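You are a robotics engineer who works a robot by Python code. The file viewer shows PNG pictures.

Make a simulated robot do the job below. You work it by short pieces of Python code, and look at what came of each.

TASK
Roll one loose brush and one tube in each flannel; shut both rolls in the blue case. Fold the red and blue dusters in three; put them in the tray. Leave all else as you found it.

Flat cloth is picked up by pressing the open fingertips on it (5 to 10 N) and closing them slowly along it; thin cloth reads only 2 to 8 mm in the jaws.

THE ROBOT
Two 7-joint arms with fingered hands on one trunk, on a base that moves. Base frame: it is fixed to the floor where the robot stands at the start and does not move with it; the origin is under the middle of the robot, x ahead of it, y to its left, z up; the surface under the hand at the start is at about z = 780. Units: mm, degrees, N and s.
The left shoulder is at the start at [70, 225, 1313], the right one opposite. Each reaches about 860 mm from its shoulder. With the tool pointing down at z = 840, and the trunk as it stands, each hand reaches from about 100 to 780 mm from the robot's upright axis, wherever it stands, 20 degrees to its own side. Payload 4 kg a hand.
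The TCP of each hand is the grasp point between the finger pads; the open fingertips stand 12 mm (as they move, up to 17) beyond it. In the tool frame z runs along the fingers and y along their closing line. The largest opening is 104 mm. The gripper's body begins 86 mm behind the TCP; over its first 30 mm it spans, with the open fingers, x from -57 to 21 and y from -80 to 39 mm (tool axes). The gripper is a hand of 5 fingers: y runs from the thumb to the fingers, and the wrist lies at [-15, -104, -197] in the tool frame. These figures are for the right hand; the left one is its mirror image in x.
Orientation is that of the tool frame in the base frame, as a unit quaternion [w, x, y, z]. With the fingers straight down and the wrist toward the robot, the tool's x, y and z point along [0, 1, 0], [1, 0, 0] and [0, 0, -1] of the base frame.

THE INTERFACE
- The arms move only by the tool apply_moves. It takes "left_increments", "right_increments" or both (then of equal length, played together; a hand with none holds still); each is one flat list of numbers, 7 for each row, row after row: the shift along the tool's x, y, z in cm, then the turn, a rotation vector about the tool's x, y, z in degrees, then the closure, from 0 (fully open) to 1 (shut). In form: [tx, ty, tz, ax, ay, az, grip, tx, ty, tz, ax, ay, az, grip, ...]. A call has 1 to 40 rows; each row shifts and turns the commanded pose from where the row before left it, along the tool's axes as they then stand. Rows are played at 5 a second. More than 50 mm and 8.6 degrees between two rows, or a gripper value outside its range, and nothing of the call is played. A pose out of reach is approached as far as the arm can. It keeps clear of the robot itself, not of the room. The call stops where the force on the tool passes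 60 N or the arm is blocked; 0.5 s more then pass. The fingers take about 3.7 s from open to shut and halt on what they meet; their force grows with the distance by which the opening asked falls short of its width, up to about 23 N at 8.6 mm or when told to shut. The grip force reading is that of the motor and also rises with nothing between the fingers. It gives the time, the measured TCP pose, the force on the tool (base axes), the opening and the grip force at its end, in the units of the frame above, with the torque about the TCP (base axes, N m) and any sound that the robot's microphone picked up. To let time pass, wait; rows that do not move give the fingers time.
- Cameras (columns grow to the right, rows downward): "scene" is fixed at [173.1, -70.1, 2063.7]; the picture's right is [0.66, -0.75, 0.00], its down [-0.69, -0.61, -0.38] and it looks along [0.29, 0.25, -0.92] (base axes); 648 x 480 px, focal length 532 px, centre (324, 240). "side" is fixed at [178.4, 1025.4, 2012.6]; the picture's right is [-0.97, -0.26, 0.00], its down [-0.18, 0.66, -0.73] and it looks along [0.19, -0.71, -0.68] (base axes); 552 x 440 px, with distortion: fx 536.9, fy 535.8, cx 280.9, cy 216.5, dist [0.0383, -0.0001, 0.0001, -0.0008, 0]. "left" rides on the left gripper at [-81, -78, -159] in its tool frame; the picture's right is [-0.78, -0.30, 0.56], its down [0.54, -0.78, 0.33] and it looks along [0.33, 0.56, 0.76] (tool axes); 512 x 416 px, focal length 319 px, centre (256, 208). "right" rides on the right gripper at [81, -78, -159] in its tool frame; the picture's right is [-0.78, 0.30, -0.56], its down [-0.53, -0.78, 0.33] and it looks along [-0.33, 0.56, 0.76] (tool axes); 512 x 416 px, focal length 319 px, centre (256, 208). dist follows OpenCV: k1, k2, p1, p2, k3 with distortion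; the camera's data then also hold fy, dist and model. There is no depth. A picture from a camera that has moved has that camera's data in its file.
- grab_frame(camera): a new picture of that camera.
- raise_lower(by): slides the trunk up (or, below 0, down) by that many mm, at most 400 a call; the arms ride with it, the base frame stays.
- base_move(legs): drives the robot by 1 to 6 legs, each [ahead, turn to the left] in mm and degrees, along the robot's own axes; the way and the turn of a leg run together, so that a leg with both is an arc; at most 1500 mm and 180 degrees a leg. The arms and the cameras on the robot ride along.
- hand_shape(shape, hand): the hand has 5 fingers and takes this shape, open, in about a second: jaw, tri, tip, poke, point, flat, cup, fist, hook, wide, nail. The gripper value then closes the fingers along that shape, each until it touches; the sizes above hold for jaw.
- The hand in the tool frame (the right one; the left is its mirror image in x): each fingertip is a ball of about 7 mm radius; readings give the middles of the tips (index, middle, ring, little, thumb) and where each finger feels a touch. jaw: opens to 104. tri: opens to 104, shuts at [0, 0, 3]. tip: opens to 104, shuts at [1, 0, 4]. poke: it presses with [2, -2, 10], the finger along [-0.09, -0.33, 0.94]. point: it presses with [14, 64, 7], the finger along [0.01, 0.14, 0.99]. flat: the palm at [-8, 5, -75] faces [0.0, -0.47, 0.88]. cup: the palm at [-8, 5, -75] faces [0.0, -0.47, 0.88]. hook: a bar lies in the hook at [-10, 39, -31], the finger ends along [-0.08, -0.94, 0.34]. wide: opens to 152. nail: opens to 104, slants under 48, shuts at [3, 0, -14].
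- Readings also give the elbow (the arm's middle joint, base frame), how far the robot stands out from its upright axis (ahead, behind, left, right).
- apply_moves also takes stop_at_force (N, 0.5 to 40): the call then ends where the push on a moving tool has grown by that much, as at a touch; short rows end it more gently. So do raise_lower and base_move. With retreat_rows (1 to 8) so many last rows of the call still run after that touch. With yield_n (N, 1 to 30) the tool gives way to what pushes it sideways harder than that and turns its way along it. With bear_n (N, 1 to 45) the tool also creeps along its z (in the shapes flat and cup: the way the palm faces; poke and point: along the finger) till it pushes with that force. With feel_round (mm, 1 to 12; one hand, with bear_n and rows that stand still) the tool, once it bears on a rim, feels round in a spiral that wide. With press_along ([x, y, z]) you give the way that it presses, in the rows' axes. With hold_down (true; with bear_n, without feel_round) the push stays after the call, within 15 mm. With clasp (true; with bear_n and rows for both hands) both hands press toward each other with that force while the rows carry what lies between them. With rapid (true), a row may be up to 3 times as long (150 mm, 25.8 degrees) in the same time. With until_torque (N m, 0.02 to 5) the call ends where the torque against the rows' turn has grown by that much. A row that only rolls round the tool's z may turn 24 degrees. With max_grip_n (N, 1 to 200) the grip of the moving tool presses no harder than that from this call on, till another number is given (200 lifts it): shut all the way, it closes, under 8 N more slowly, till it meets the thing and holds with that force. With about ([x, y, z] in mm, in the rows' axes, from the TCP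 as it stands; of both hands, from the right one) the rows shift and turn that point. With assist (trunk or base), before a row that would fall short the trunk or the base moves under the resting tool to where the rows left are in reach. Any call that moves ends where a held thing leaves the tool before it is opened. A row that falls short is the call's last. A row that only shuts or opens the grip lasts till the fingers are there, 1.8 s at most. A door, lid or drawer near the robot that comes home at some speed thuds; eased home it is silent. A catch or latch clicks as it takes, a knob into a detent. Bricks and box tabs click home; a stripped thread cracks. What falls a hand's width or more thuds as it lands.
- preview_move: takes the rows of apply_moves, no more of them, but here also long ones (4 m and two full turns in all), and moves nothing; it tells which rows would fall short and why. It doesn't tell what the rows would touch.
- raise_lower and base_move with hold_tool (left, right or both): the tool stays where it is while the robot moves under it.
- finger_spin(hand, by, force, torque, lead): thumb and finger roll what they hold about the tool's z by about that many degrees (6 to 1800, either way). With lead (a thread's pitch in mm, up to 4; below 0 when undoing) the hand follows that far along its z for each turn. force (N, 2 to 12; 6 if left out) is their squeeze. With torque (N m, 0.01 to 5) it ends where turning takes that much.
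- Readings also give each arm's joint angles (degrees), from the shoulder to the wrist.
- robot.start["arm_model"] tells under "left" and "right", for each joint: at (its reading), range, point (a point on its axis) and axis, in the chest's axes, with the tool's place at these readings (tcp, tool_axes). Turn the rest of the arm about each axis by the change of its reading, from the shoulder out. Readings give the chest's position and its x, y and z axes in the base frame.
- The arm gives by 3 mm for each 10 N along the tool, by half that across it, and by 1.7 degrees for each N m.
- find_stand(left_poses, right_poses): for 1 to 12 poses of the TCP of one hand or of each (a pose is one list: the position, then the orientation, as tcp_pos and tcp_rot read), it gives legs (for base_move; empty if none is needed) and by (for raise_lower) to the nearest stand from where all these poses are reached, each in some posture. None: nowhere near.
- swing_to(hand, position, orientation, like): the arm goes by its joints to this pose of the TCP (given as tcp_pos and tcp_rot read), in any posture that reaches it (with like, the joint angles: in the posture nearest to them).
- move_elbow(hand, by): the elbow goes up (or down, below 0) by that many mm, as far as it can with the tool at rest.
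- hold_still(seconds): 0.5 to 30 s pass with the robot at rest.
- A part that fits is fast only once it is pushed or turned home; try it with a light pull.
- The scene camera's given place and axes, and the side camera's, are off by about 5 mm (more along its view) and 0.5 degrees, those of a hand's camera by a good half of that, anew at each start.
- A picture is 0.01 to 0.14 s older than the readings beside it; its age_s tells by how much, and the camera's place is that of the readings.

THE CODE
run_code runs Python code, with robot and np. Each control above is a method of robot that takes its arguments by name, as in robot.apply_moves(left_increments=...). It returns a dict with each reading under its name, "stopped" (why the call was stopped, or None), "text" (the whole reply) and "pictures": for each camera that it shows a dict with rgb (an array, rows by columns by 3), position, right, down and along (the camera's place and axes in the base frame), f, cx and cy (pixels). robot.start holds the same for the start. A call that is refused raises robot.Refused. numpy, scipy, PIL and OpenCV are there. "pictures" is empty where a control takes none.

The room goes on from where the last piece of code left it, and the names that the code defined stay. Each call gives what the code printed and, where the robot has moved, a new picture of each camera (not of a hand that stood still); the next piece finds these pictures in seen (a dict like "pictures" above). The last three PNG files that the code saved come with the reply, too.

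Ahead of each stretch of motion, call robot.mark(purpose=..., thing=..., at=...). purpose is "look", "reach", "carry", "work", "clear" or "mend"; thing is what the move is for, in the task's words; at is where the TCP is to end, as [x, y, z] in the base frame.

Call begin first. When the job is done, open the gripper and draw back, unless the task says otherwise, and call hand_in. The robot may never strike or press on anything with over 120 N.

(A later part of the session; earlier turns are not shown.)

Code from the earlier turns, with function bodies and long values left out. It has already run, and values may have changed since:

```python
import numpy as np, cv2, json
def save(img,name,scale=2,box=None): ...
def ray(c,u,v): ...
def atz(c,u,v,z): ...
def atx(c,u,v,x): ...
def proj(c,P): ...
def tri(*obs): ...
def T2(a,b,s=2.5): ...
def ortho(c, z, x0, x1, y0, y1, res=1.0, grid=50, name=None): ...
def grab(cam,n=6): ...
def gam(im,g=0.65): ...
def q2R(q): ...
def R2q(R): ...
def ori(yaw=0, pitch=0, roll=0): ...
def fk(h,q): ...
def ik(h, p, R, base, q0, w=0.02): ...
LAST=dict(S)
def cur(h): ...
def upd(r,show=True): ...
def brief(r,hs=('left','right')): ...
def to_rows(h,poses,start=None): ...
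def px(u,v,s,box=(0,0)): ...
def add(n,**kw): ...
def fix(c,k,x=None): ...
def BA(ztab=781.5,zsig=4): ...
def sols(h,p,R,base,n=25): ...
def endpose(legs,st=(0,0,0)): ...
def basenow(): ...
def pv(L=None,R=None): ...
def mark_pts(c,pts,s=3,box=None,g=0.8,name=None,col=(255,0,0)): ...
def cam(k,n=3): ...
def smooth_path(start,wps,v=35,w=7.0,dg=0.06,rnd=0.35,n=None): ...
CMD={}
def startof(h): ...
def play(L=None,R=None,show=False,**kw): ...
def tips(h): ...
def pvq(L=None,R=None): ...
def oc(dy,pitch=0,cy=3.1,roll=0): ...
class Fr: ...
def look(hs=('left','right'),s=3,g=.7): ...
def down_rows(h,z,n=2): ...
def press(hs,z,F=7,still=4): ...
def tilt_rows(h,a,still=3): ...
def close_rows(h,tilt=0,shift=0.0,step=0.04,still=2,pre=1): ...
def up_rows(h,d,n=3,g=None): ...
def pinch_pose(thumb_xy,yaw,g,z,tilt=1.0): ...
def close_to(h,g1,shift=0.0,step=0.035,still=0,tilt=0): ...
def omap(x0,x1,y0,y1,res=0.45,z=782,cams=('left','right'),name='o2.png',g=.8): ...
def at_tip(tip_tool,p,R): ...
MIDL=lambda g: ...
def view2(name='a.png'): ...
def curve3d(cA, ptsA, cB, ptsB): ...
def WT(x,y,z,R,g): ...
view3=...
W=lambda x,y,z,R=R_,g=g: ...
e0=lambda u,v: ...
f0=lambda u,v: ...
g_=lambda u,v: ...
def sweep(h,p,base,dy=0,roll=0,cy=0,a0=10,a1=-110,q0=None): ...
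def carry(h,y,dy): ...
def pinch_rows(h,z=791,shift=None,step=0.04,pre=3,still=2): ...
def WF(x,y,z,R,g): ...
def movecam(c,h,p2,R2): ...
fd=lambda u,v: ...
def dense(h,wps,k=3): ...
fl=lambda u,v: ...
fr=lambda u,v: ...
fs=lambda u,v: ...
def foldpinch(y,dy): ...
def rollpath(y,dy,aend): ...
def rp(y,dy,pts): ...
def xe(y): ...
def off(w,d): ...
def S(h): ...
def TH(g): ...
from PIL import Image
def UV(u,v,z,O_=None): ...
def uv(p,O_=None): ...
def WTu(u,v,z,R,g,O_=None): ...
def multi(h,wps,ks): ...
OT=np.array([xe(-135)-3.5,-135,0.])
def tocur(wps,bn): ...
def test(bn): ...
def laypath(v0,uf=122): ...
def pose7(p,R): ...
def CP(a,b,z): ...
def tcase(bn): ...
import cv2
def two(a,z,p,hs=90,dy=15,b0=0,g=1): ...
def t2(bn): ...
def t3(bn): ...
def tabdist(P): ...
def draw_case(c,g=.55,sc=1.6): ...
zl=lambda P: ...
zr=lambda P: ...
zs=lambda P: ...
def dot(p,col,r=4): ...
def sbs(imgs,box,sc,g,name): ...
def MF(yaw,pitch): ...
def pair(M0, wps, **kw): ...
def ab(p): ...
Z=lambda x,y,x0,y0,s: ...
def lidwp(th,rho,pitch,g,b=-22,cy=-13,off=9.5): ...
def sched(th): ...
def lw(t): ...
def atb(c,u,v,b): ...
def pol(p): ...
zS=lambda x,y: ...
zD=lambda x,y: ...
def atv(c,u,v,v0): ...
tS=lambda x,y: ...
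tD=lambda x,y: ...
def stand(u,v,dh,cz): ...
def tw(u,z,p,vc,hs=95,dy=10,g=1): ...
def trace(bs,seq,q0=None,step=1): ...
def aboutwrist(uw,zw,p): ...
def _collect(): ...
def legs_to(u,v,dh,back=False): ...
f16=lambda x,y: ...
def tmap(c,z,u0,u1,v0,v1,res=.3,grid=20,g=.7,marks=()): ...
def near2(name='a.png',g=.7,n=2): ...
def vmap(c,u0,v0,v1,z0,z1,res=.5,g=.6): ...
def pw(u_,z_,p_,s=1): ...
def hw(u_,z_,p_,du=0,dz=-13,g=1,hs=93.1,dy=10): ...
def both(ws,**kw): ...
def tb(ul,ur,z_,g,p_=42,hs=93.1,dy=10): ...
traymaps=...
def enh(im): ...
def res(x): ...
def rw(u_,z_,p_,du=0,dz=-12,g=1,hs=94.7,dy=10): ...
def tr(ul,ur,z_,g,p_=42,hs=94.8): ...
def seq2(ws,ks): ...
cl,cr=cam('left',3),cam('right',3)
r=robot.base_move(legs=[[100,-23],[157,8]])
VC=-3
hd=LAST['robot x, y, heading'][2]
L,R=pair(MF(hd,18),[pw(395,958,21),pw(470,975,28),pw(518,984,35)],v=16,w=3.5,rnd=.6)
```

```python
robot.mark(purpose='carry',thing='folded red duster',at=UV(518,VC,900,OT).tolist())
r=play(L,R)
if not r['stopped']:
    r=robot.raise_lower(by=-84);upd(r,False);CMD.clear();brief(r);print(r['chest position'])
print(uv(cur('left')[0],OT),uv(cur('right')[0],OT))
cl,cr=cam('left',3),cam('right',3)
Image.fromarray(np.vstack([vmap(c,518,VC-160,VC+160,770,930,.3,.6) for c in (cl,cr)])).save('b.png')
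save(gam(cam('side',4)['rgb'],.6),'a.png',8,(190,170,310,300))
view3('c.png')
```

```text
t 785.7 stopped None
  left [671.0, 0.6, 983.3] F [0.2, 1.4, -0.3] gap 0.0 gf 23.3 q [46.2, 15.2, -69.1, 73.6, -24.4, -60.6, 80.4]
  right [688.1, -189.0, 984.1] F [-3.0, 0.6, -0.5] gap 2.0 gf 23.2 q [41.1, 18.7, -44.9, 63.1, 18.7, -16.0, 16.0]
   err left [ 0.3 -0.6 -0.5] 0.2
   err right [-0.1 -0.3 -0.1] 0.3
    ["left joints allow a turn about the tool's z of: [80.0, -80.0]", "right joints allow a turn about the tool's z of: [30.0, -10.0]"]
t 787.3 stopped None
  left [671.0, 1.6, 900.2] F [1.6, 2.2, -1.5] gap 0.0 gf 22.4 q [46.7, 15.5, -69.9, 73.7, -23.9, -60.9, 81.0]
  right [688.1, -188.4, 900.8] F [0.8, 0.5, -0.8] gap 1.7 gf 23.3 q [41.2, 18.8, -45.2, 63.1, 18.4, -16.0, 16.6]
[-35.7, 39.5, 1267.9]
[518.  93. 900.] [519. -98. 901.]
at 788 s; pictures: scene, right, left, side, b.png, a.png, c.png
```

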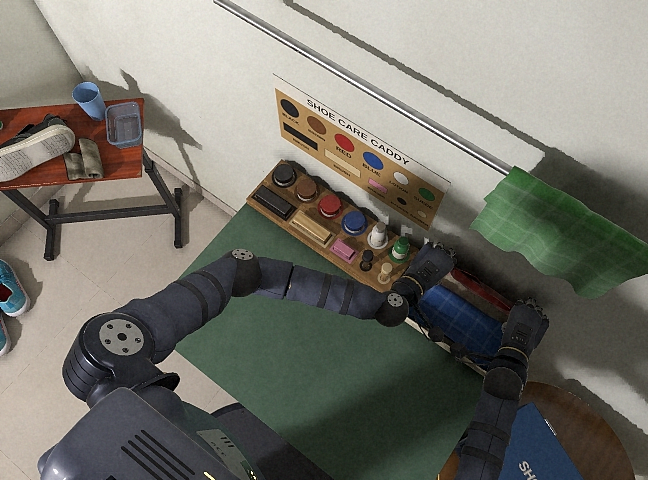

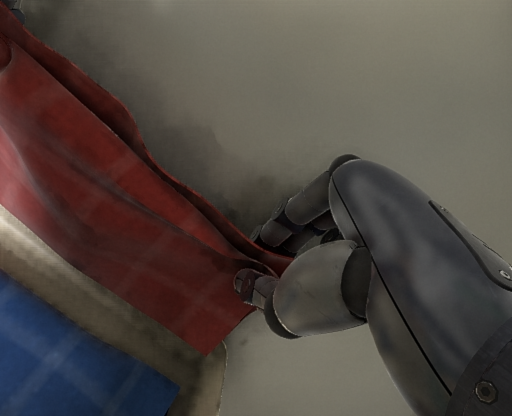

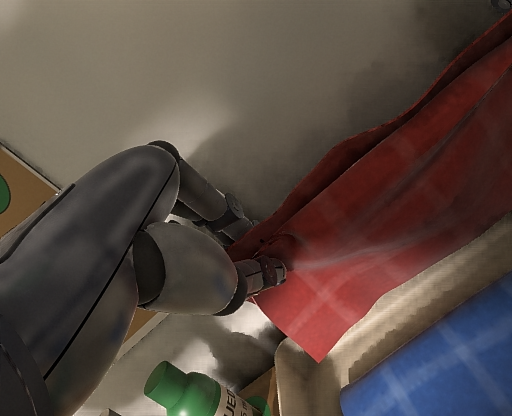

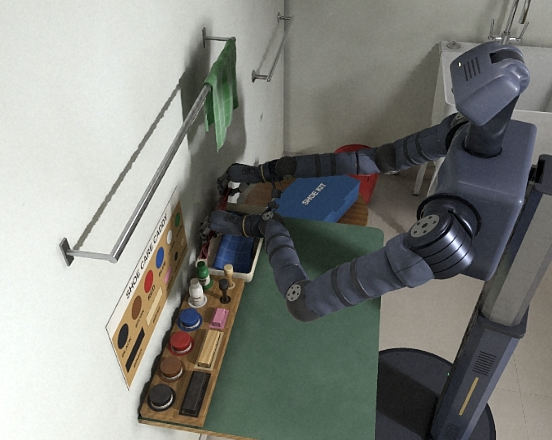

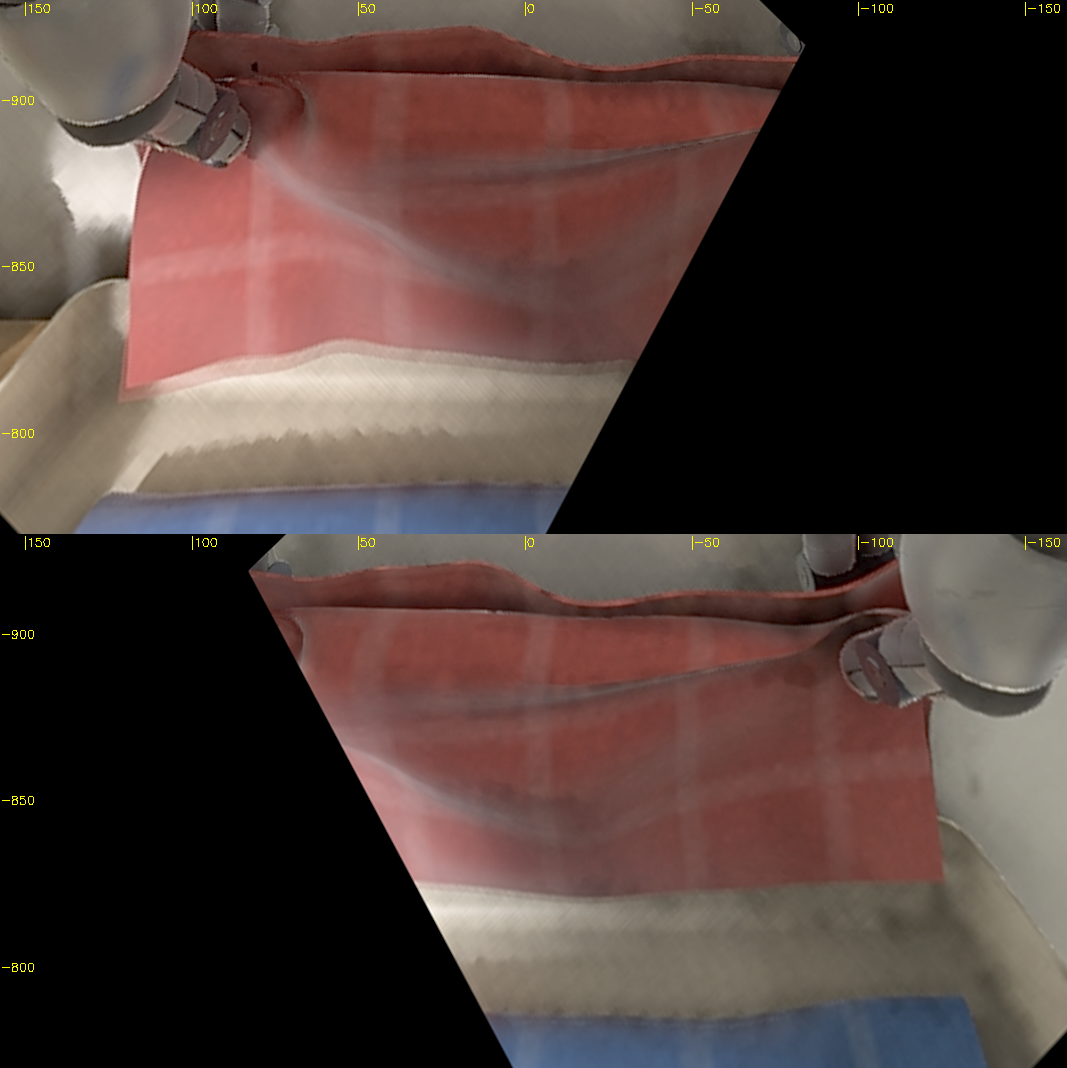

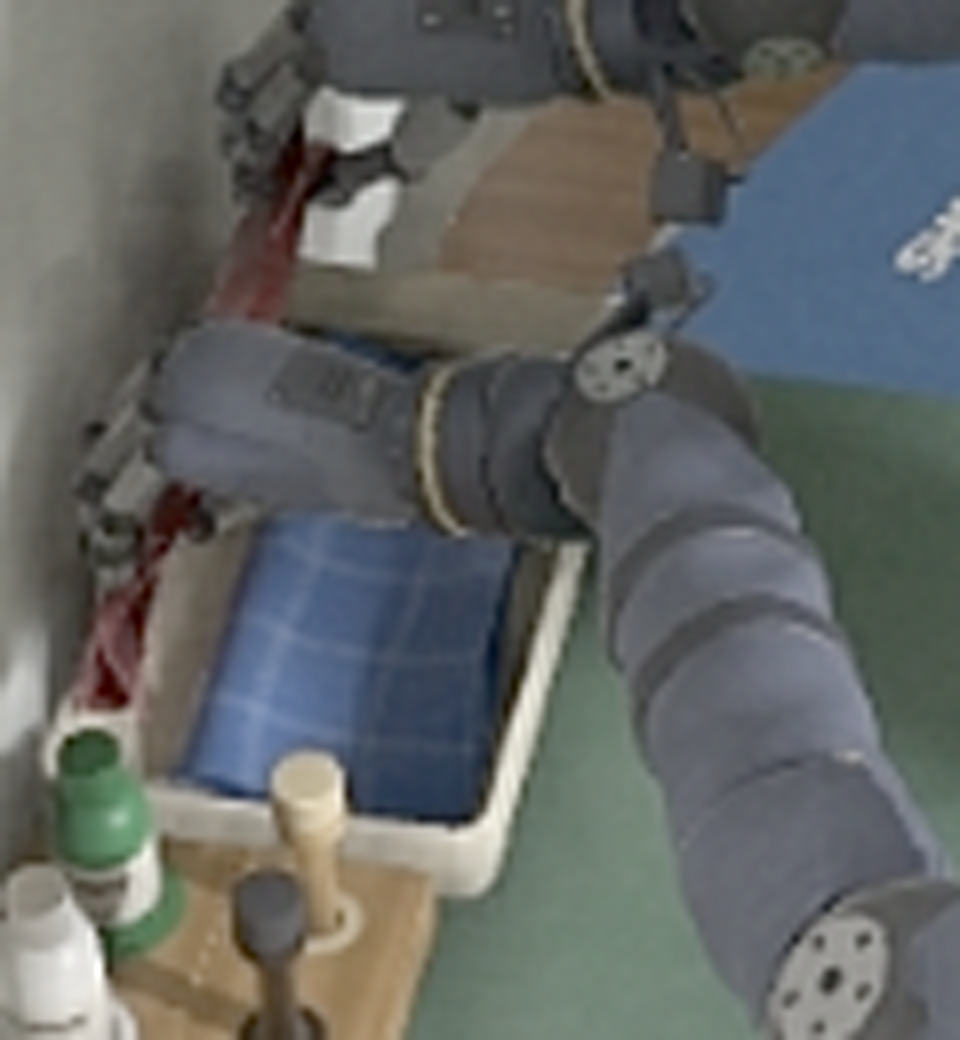

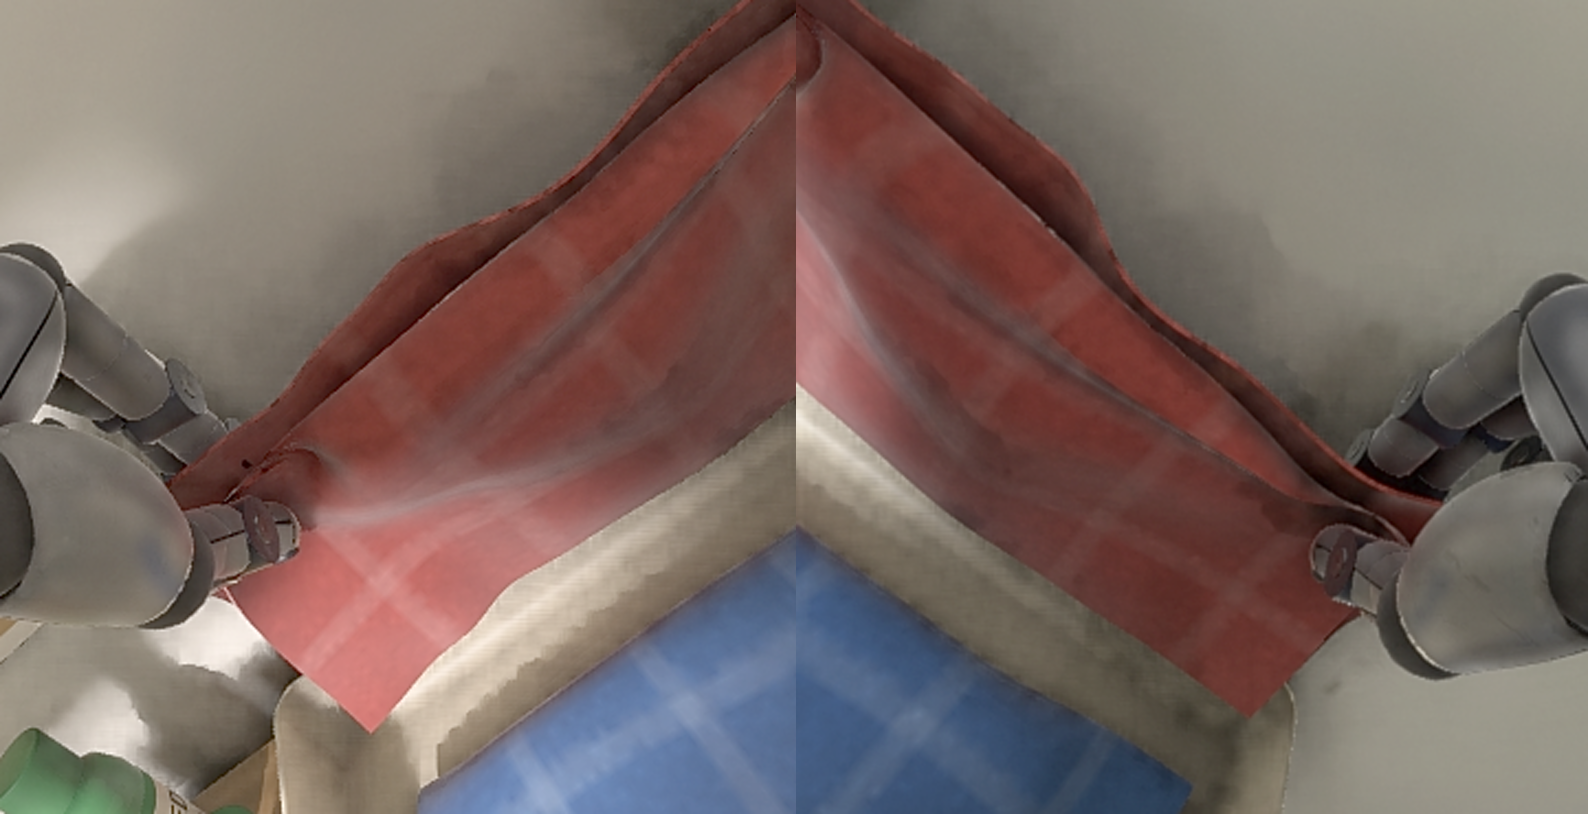

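```python
cl,cr,cd,cs=cam('left',3),cam('right',3),cam('side',5),cam('scene',4)
for nm,p in (('loop bottom far',(82,700)),('bottom near',(128,705)),('blue far-left corner',(190,775)),('blue near-left',(470,818))):
    print(nm,[uv(atv(cd,*Z(*p,190,170,8),v0),OT).tolist() for v0 in (116,122)])
pl=Z(371,733,150,30,2.2);print('hemB left corner',tri((cl,*pl),(cd,*Z(128,705,190,170,8))),uv(tri((cl,*pl),(cd,*Z(128,705,190,170,8)))[0],OT))
# blue plaid crossing seen by both hand cameras is out of view; hem B at the middle line:
a=vmap(cl,526,VC-60,VC+60,790,870,.2,.6);b=vmap(cr,526,VC-60,VC+60,790,870,.2,.6)
Image.fromarray(np.vstack([a,b])).save('a.png')
Image.fromarray(np.hstack([tmap(c,800,440,570,-150,150,.36,g=.6) for c in (cl,cr)])).save('b.png')
```

```text
loop bottom far [[546.0, 116.0, 826.0], [543.0, 122.0, 833.0]]
bottom near [[528.0, 116.0, 827.0], [526.0, 122.0, 834.0]]
blue far-left corner [[507.0, 116.0, 792.0], [505.0, 122.0, 799.0]]
blue near-left [[399.0, 116.0, 788.0], [397.0, 122.0, 795.0]]
hemB left corner (array([674.1,  25.3, 819.1]), [8.2, 8.2]) [523. 116. 819.]
at 788 s; pictures: a.png, b.png
```

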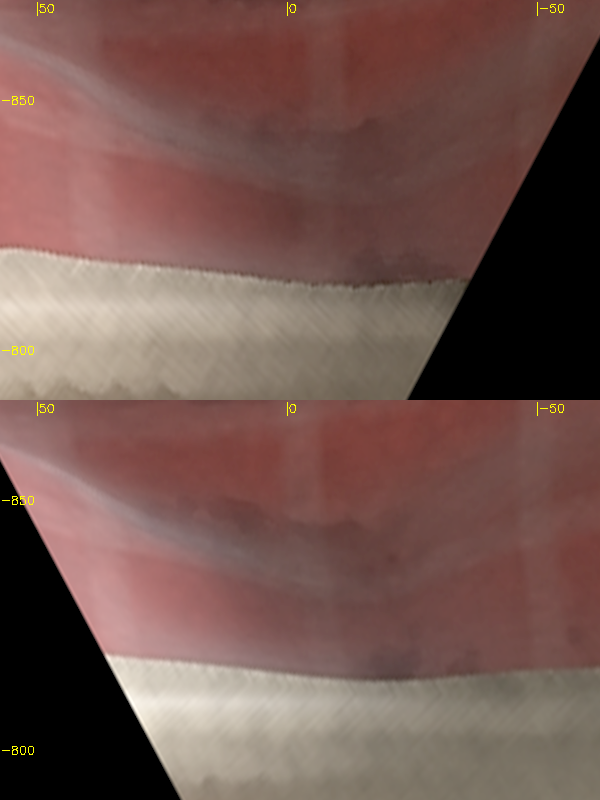

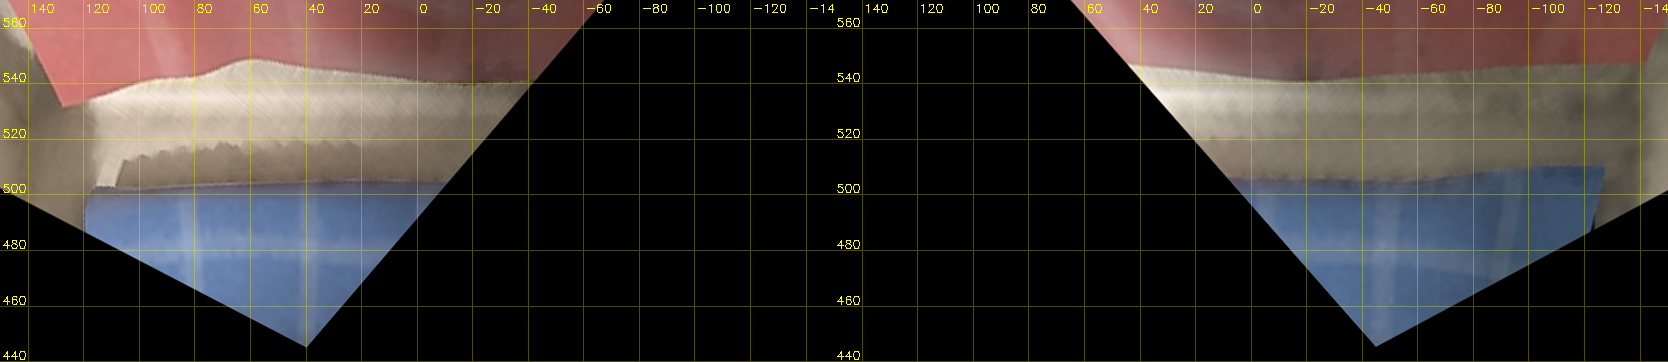

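```python
robot.mark(purpose='carry',thing='folded red duster',at=UV(449,VC,830,OT).tolist())
L,R=pair(MF(4.9,35),[pw(510,880,34),pw(494,864,30),pw(470,844,21),pw(449,830,13)],v=8,w=2.5,rnd=.6)
print(len(L))
if pvq(L,R): r=play(L,R)
traymaps('a.png',z=805,g=.6)
view3('c.png')
save(gam(cam('side',4)['rgb'],.6),'b.png',8,(190,170,310,300))
print('tips L',[uv(t,OT).tolist() for t in tips('left')]);print('tips R',[uv(t,OT).tolist() for t in tips('right')])
```

```text
15
PREVIEW 15 every row is in reach
t 791.8 stopped None
  left [602.3, -4.7, 829.0] F [0.7, 1.2, -1.0] gap 0.0 gf 22.6 q [43.6, 15.5, -67.8, 76.6, -2.0, -64.9, 70.8]
  right [619.8, -194.9, 828.6] F [0.1, 1.0, 0.6] gap 0.0 gf 23.3 q [42.6, 23.6, -53.8, 67.0, 33.7, -35.0, 13.9]
   err left [ 0.2 -0.1 -0.9] 0.1
   err right [ 0.4 -0.3 -1.5] 0.4
    ["left joints allow a turn about the tool's z of: [60.0, -80.0]", "right joints allow a turn about the tool's z of: [110.0, -20.0]"]
tips L [[456.0, 87.0, 826.0], [456.0, 99.0, 824.0], [454.0, 121.0, 830.0], [454.0, 133.0, 843.0], [442.0, 88.0, 824.0]]
tips R [[457.0, -89.0, 825.0], [459.0, -108.0, 826.0], [455.0, -125.0, 828.0], [457.0, -140.0, 842.0], [446.0, -98.0, 827.0]]
at 792 s; pictures: scene, right, left, side, a.png, c.png, b.png
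```

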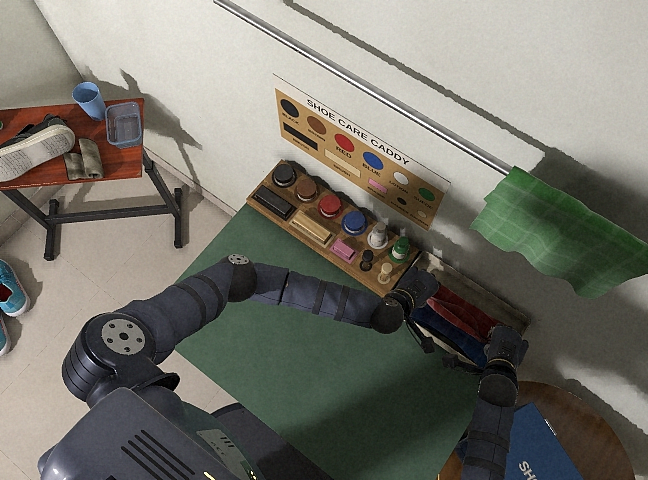

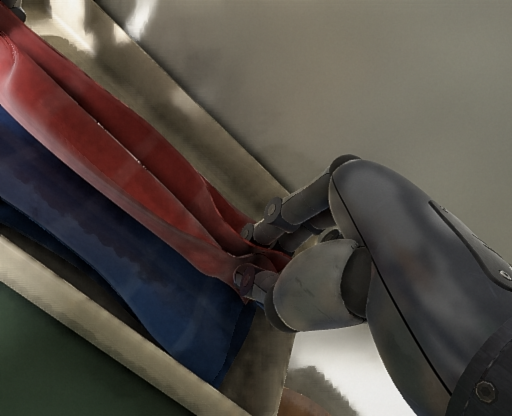

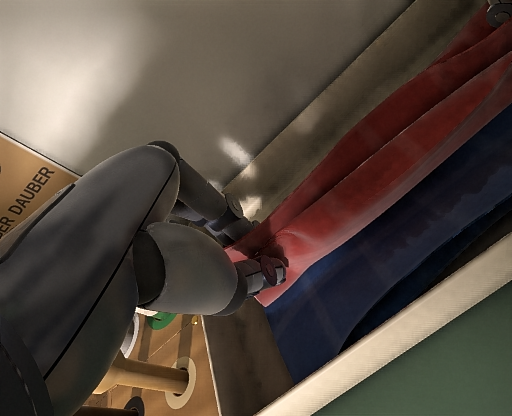

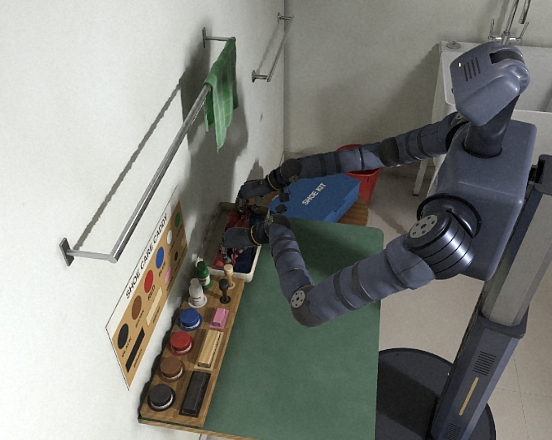

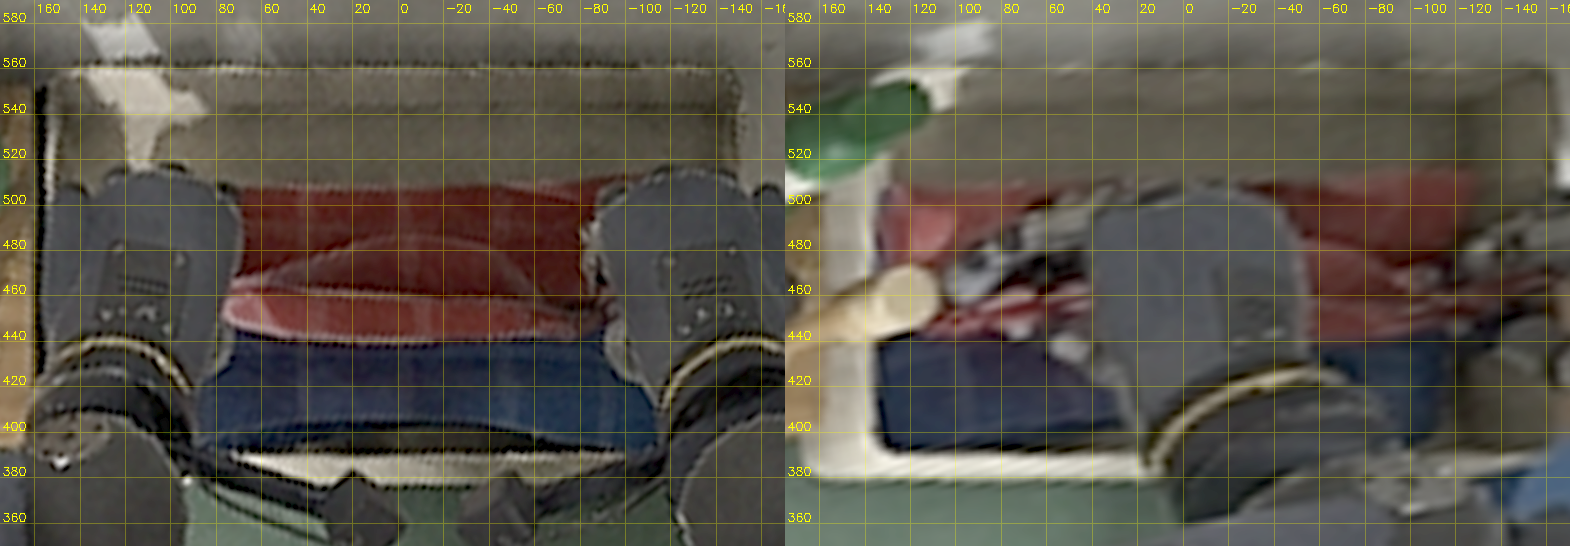

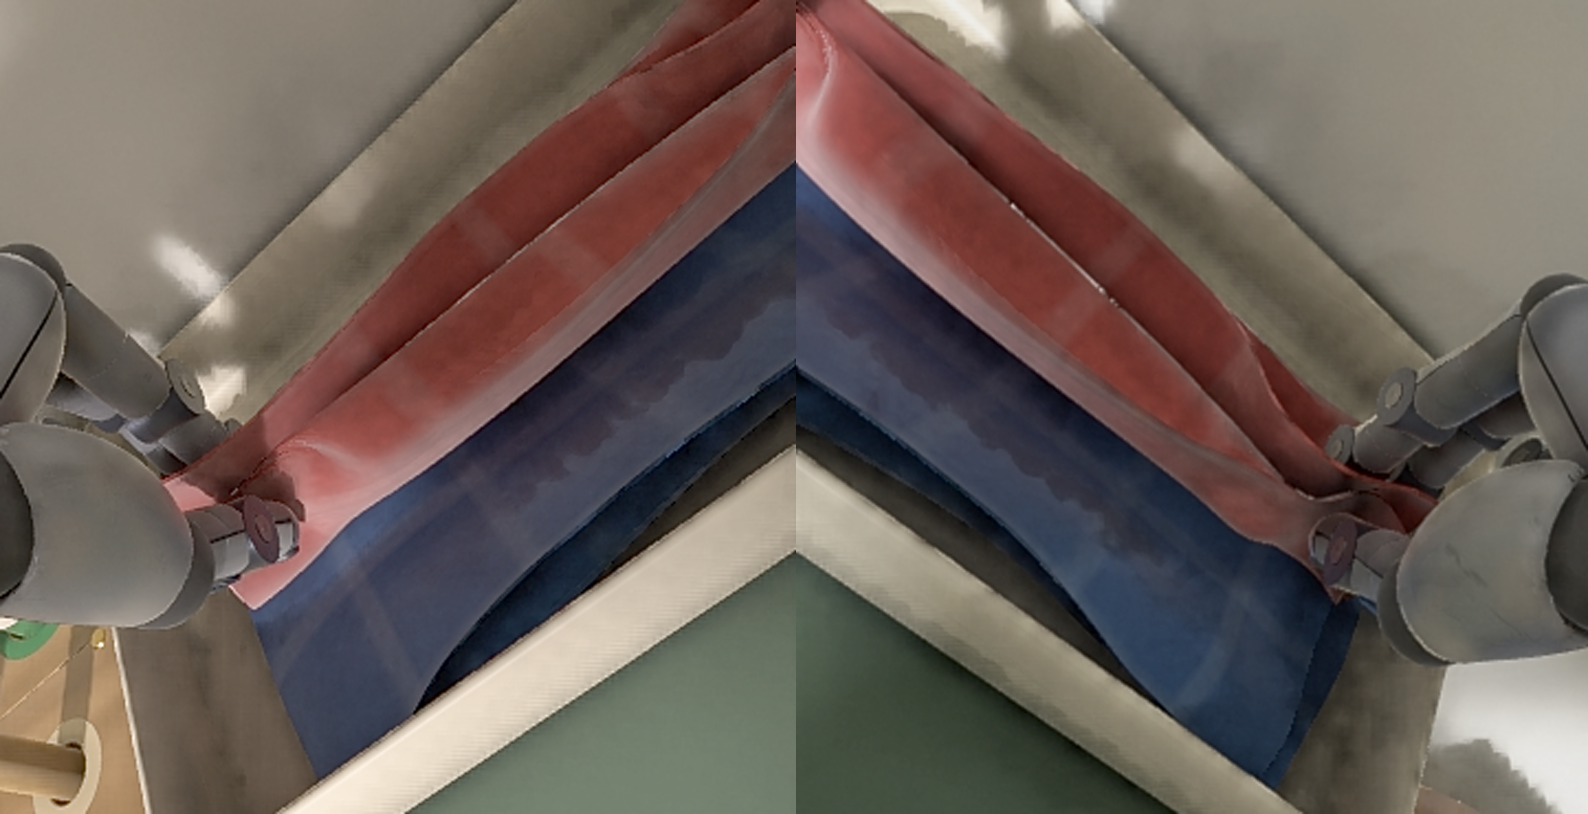

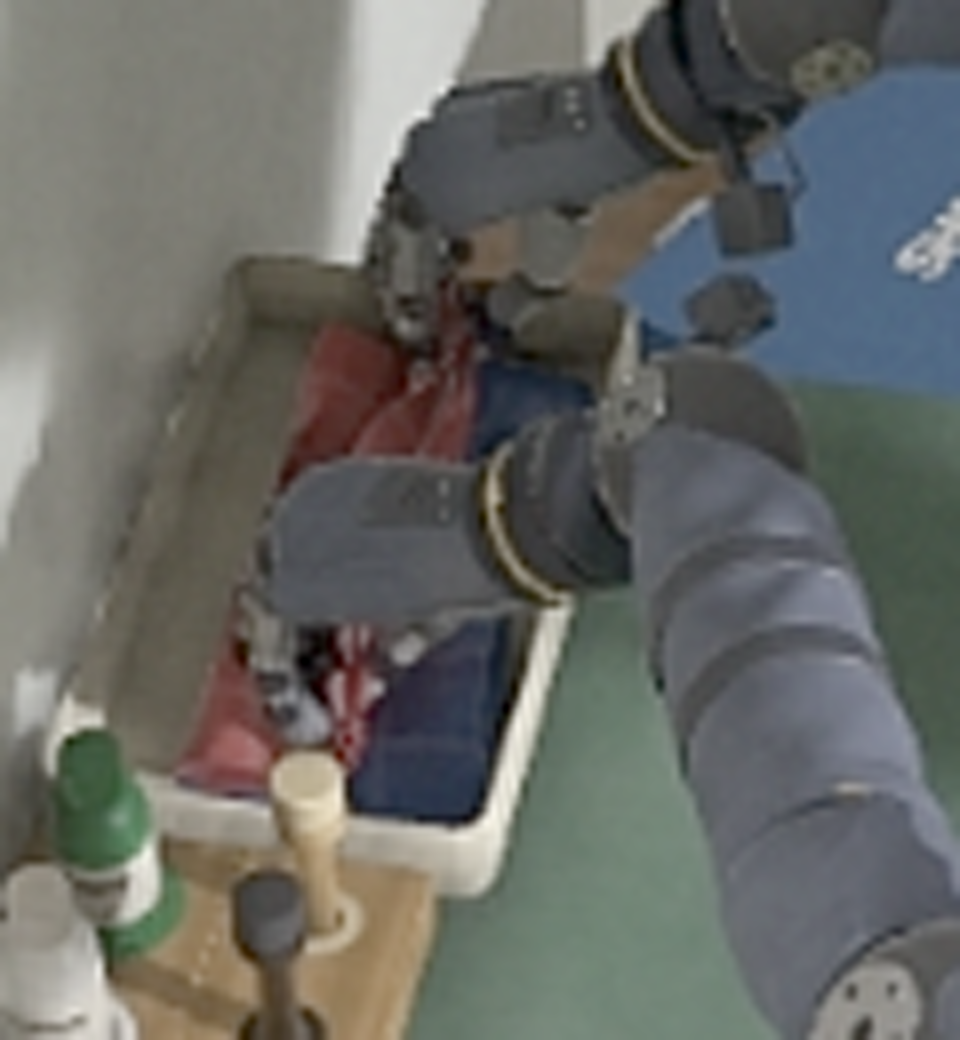

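```python
cl,cr,cs=cam('left',4),cam('right',4),cam('scene',4)
a=cv2.resize(enh(gam(cl['rgb'],.6))[20:260,290:512],None,fx=3.6,fy=3.6,interpolation=cv2.INTER_CUBIC)
b=cv2.resize(enh(gam(cr['rgb'],.6))[20:260,20:242],None,fx=3.6,fy=3.6,interpolation=cv2.INTER_CUBIC)
Image.fromarray(np.hstack([a,b])).save('a.png');print(a.shape)
for nm,pl,pr in (('hem',(465,198),(1150,225)),('crease',(548,232),(1090,285))):
    P,e=tri((cl,*Z(*pl,150,30,2.2)),(cr,*Z(pr[0]-796,pr[1],0,30,2.2)));print(nm,uv(P,OT),e)
save(gam(cs['rgb'],.55),'b.png',8,(400,255,530,375))
```

```text
(864, 799, 3)
hem [472.  -6. 840.] [0.2, 0.2]
crease [440.  -9. 843.] [0.4, 0.4]
at 792 s; pictures: a.png, b.png
```

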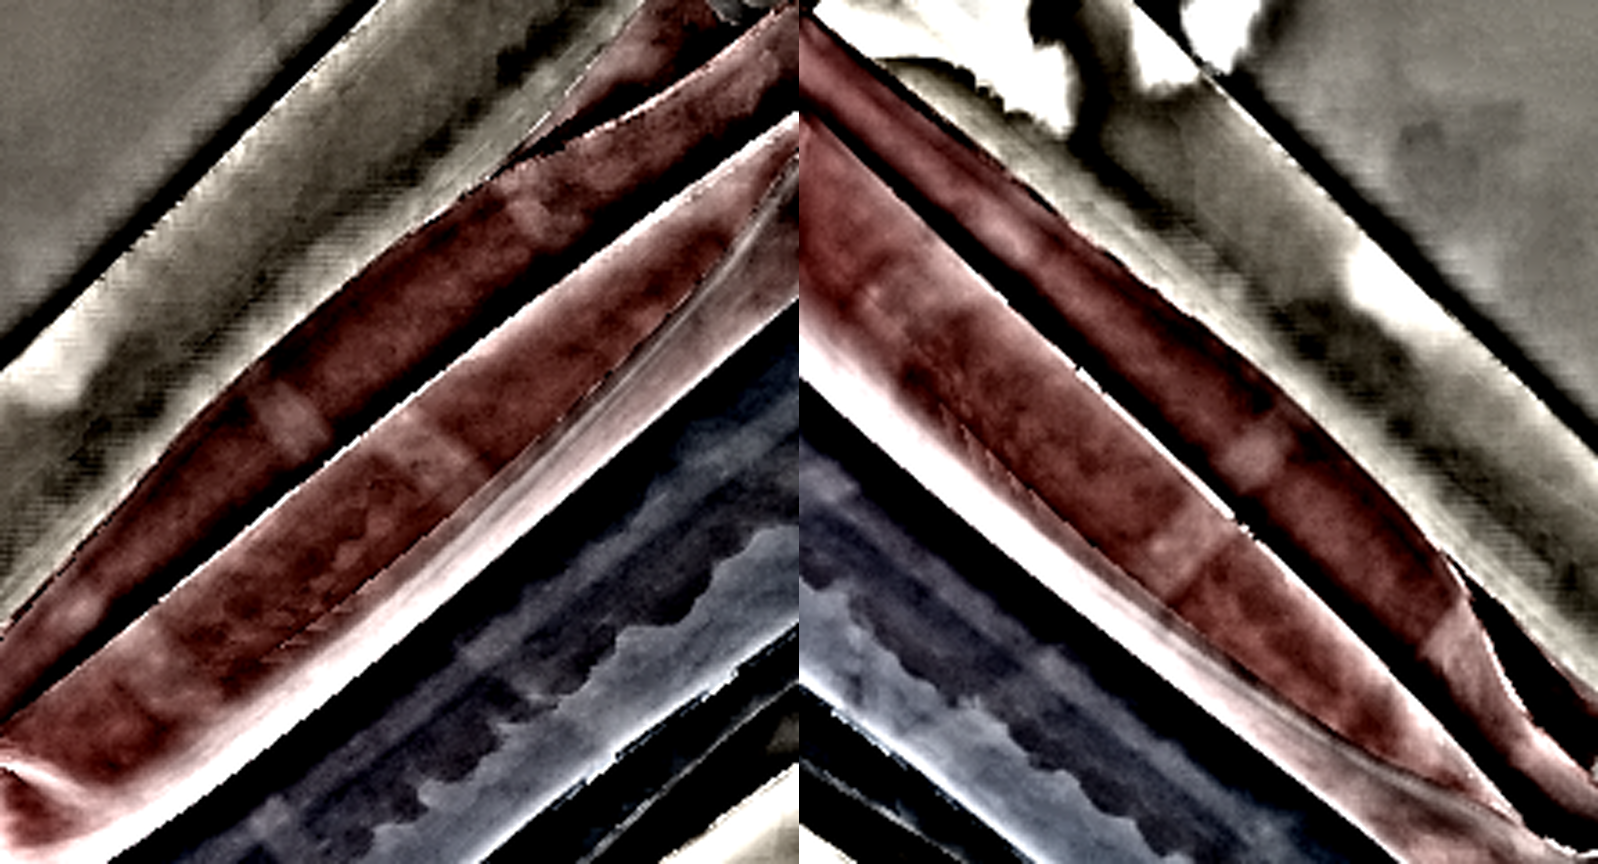

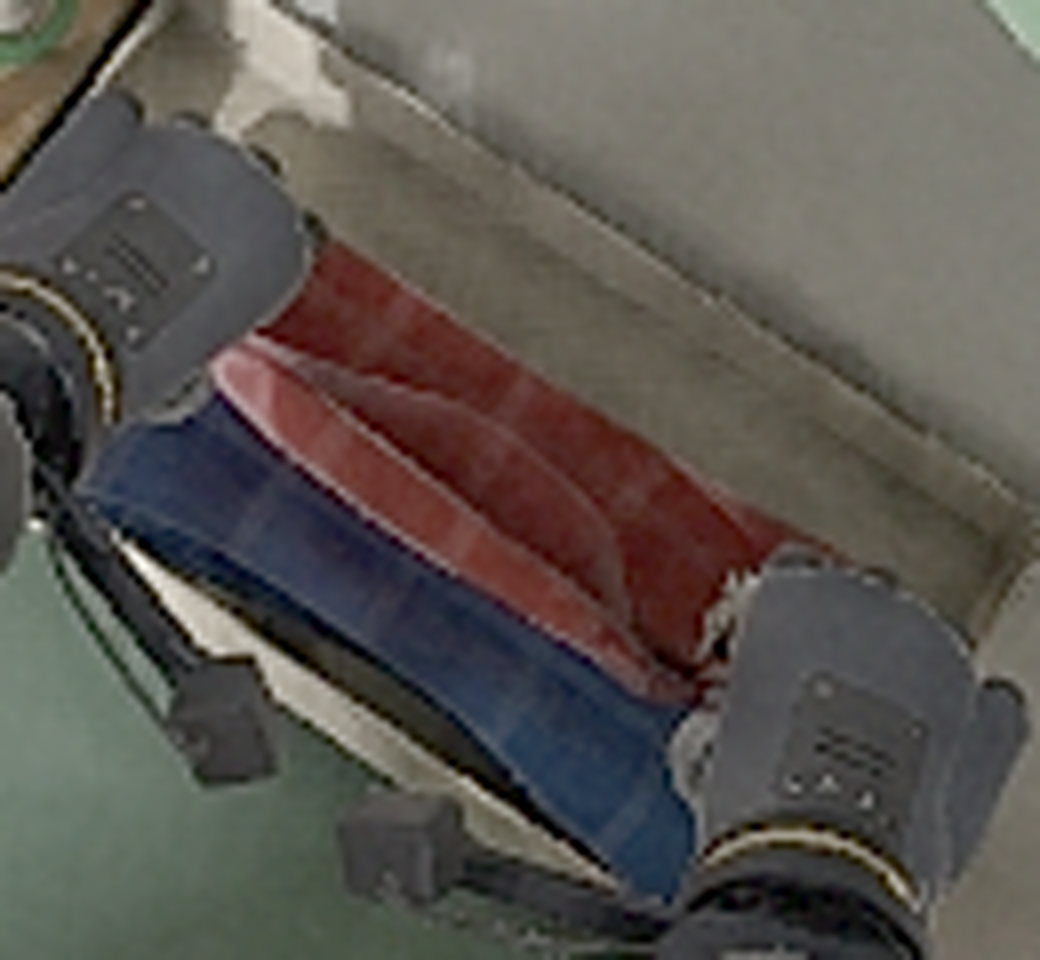

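```python
L,R=pair(MF(4.9,13),[pw(444,830,26,1.005),pw(438,829,40,1.015)],v=8,w=4,rnd=.6)
print(len(L));pvq(L,R)
trace(basenow(),list(zip(L,R)),step=2)
ws=[tr(424,424,814,.74,40,96),tr(408,408,821,.64,36,96),tr(396,396,834,.6,32,96),tr(368,368,862,.6,28,96)]
q=trace(basenow(),list(zip(L,R))+ws,step=1)
print([ (uv(w[0][0],OT).tolist(),uv(w[1][0],OT).tolist()) for w in ws])
```

```text
9
PREVIEW 9 every row is in reach
left 0 [43, 16, -68, 77, -4, -65, 72] 0.0 elbow [ 178.  406. 1037.] wrist [302. 124. 997.]
left 2 [41, 16, -70, 79, -14, -65, 77] 0.0 elbow [ 168.  409. 1029.] wrist [281. 124. 978.]
left 4 [39, 16, -72, 79, -24, -65, 84] 0.0 elbow [ 159.  411. 1020.] wrist [261. 125. 956.]
left 6 [37, 16, -75, 77, -35, -66, 90] 0.0 elbow [ 151.  410. 1013.] wrist [243. 125. 932.]
left 8 [36, 15, -76, 76, -41, -67, 94] 0.0 elbow [ 147.  408. 1009.] wrist [234. 125. 915.]
right 0 [42, 24, -53, 68, 33, -34, 14] 0.0 elbow [   8. -213. 1045.] wrist [ 304. -133.  997.]
right 2 [36, 24, -49, 71, 24, -27, 17] 0.0 elbow [ -14. -211. 1028.] wrist [ 282. -133.  978.]
right 4 [30, 23, -44, 72, 15, -20, 19] 0.0 elbow [ -37. -201. 1008.] wrist [ 262. -133.  956.]
right 6 [25, 21, -37, 72, 8, -11, 17] 0.0 elbow [ -57. -183.  990.] wrist [ 245. -134.  932.]
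right 8 [22, 19, -33, 71, 5, -5, 16] 0.0 elbow [ -67. -171.  980.] wrist [ 235. -134.  916.]
left 0 [43, 16, -68, 77, -4, -65, 72] 0.0 elbow [ 178.  406. 1037.] wrist [302. 124. 997.]
left 1 [42, 16, -69, 78, -8, -65, 74] 0.0 elbow [ 173.  408. 1033.] wrist [292. 124. 988.]
left 2 [41, 16, -70, 79, -14, -65, 77] 0.0 elbow [ 168.  409. 1029.] wrist [281. 124. 978.]
left 3 [40, 16, -71, 79, -19, -65, 80] 0.0 elbow [ 164.  411. 1024.] wrist [270. 124. 967.]
left 4 [39, 16, -72, 79, -24, -65, 84] 0.0 elbow [ 159.  411. 1020.] wrist [261. 125. 956.]
left 5 [38, 16, -74, 78, -30, -66, 87] 0.0 elbow [ 155.  411. 1017.] wrist [252. 125. 944.]
left 6 [37, 16, -75, 77, -35, -66, 90] 0.0 elbow [ 151.  410. 1013.] wrist [243. 125. 932.]
left 7 [36, 15, -76, 76, -40, -67, 93] 0.0 elbow [ 148.  409. 1010.] wrist [236. 125. 920.]
left 8 [36, 15, -76, 76, -41, -67, 94] 0.0 elbow [ 147.  408. 1009.] wrist [234. 125. 915.]
left 9 [37, 15, -77, 75, -41, -67, 94] 0.0 elbow [ 147.  406. 1010.] wrist [235. 124. 916.]
left 10 [37, 16, -75, 81, -35, -68, 89] 0.0 elbow [ 150.  413. 1012.] wrist [231. 123. 939.]
left 11 [37, 17, -74, 86, -29, -71, 84] 0.0 elbow [ 154.  419. 1016.] wrist [229. 122. 965.]
left 12 [38, 19, -72, 95, -23, -77, 78] 0.0 elbow [ 155.  428. 1019.] wrist [ 211.  122. 1004.]
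right 0 [42, 24, -53, 68, 33, -34, 14] 0.0 elbow [   8. -213. 1045.] wrist [ 304. -133.  997.]
right 1 [39, 24, -52, 70, 29, -31, 16] 0.0 elbow [  -3. -213. 1037.] wrist [ 293. -133.  988.]
right 2 [36, 24, -49, 71, 24, -27, 17] 0.0 elbow [ -14. -211. 1028.] wrist [ 282. -133.  978.]
right 3 [33, 24, -47, 72, 20, -24, 18] 0.0 elbow [ -26. -207. 1018.] wrist [ 272. -133.  968.]
right 4 [30, 23, -44, 72, 15, -20, 19] 0.0 elbow [ -37. -201. 1008.] wrist [ 262. -133.  956.]
right 5 [27, 22, -40, 73, 12, -16, 18] 0.0 elbow [ -47. -193.  999.] wrist [ 253. -134.  944.]
right 6 [25, 21, -37, 72, 8, -11, 17] 0.0 elbow [ -57. -183.  990.] wrist [ 245. -134.  932.]
right 7 [22, 19, -34, 71, 6, -7, 16] 0.0 elbow [ -64. -174.  982.] wrist [ 238. -134.  921.]
right 8 [22, 19, -33, 71, 5, -5, 16] 0.0 elbow [ -67. -171.  980.] wrist [ 235. -134.  916.]
right 9 [21, 18, -32, 71, 4, -6, 15] 0.0 elbow [ -67. -165.  977.] wrist [ 235. -130.  916.]
right 10 [21, 21, -34, 77, 7, -14, 16] 0.0 elbow [ -72. -180.  982.] wrist [ 231. -129.  939.]
right 11 [22, 24, -36, 82, 11, -21, 17] 0.0 elbow [ -73. -195.  990.] wrist [ 229. -128.  965.]
right 12 [21, 28, -36, 93, 14, -32, 18] 0.0 elbow [ -87. -216.  997.] wrist [ 211. -128. 1004.]
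[([439.0, 91.0, 829.0], [439.0, -97.0, 829.0]), ([428.0, 90.0, 838.0], [428.0, -96.0, 838.0]), ([419.0, 89.0, 851.0], [419.0, -95.0, 851.0]), ([392.0, 89.0, 877.0], [392.0, -95.0, 877.0])]
at 792 s; pictures: scene, side
```

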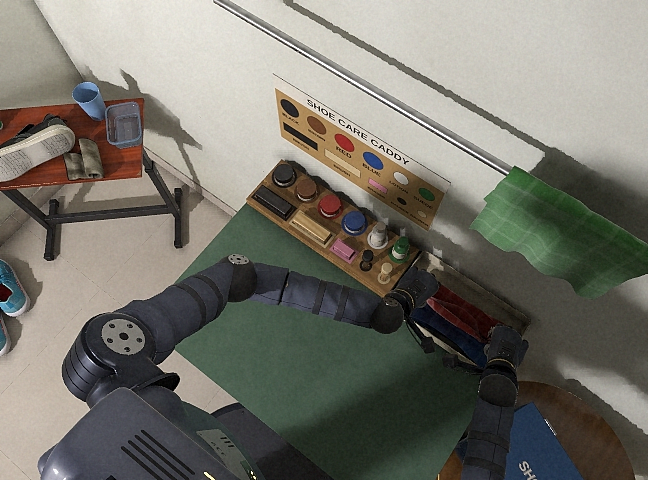

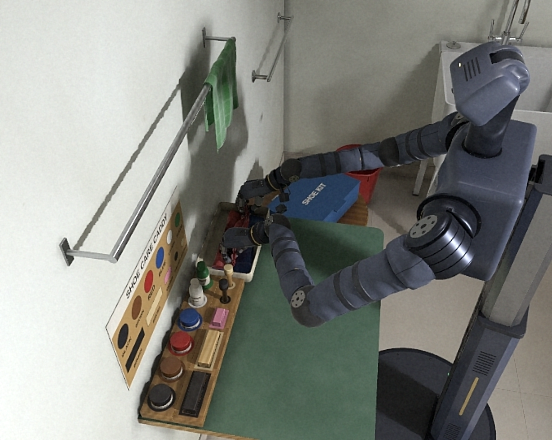

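```python
robot.mark(purpose='carry',thing='folded red duster',at=UV(436,VC,833,OT).tolist())
L,R=pair(MF(4.9,13),[pw(436,833,32,1.015)],v=8,w=3.5,rnd=.6)
print(len(L))
if pvq(L,R): r=play(L,R)
traymaps('a.png',z=805,g=.6)
view3('c.png')
save(gam(cam('side',4)['rgb'],.6),'b.png',8,(190,170,310,300))
print('tips L',[uv(t,OT).tolist() for t in tips('left')]);print('tips R',[uv(t,OT).tolist() for t in tips('right')])
```

```text
7
PREVIEW 7 every row is in reach
t 793.9 stopped None
  left [589.3, -5.1, 831.3] F [2.0, 0.6, -0.9] gap 0.0 gf 23.2 q [37.1, 15.9, -72.8, 79.4, -30.1, -65.9, 85.6]
  right [606.7, -197.7, 832.1] F [-0.7, 2.7, 1.3] gap 0.0 gf 23.0 q [26.8, 23.6, -41.2, 74.3, 8.4, -16.1, 22.7]
   err left [ 0.2 -0.8 -1.4] 0.3
   err right [ 0.2 -0.5 -1.2] 0.2
    ["left joints allow a turn about the tool's z of: [100.0, -70.0]", "right joints allow a turn about the tool's z of: [30.0, -300.0]"]
tips L [[444.0, 87.0, 831.0], [444.0, 100.0, 828.0], [441.0, 121.0, 834.0], [437.0, 134.0, 846.0], [431.0, 89.0, 824.0]]
tips R [[444.0, -90.0, 831.0], [447.0, -109.0, 833.0], [441.0, -127.0, 833.0], [437.0, -141.0, 846.0], [433.0, -100.0, 829.0]]
at 794 s; pictures: scene, right, left, side, a.png, c.png, b.png
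```

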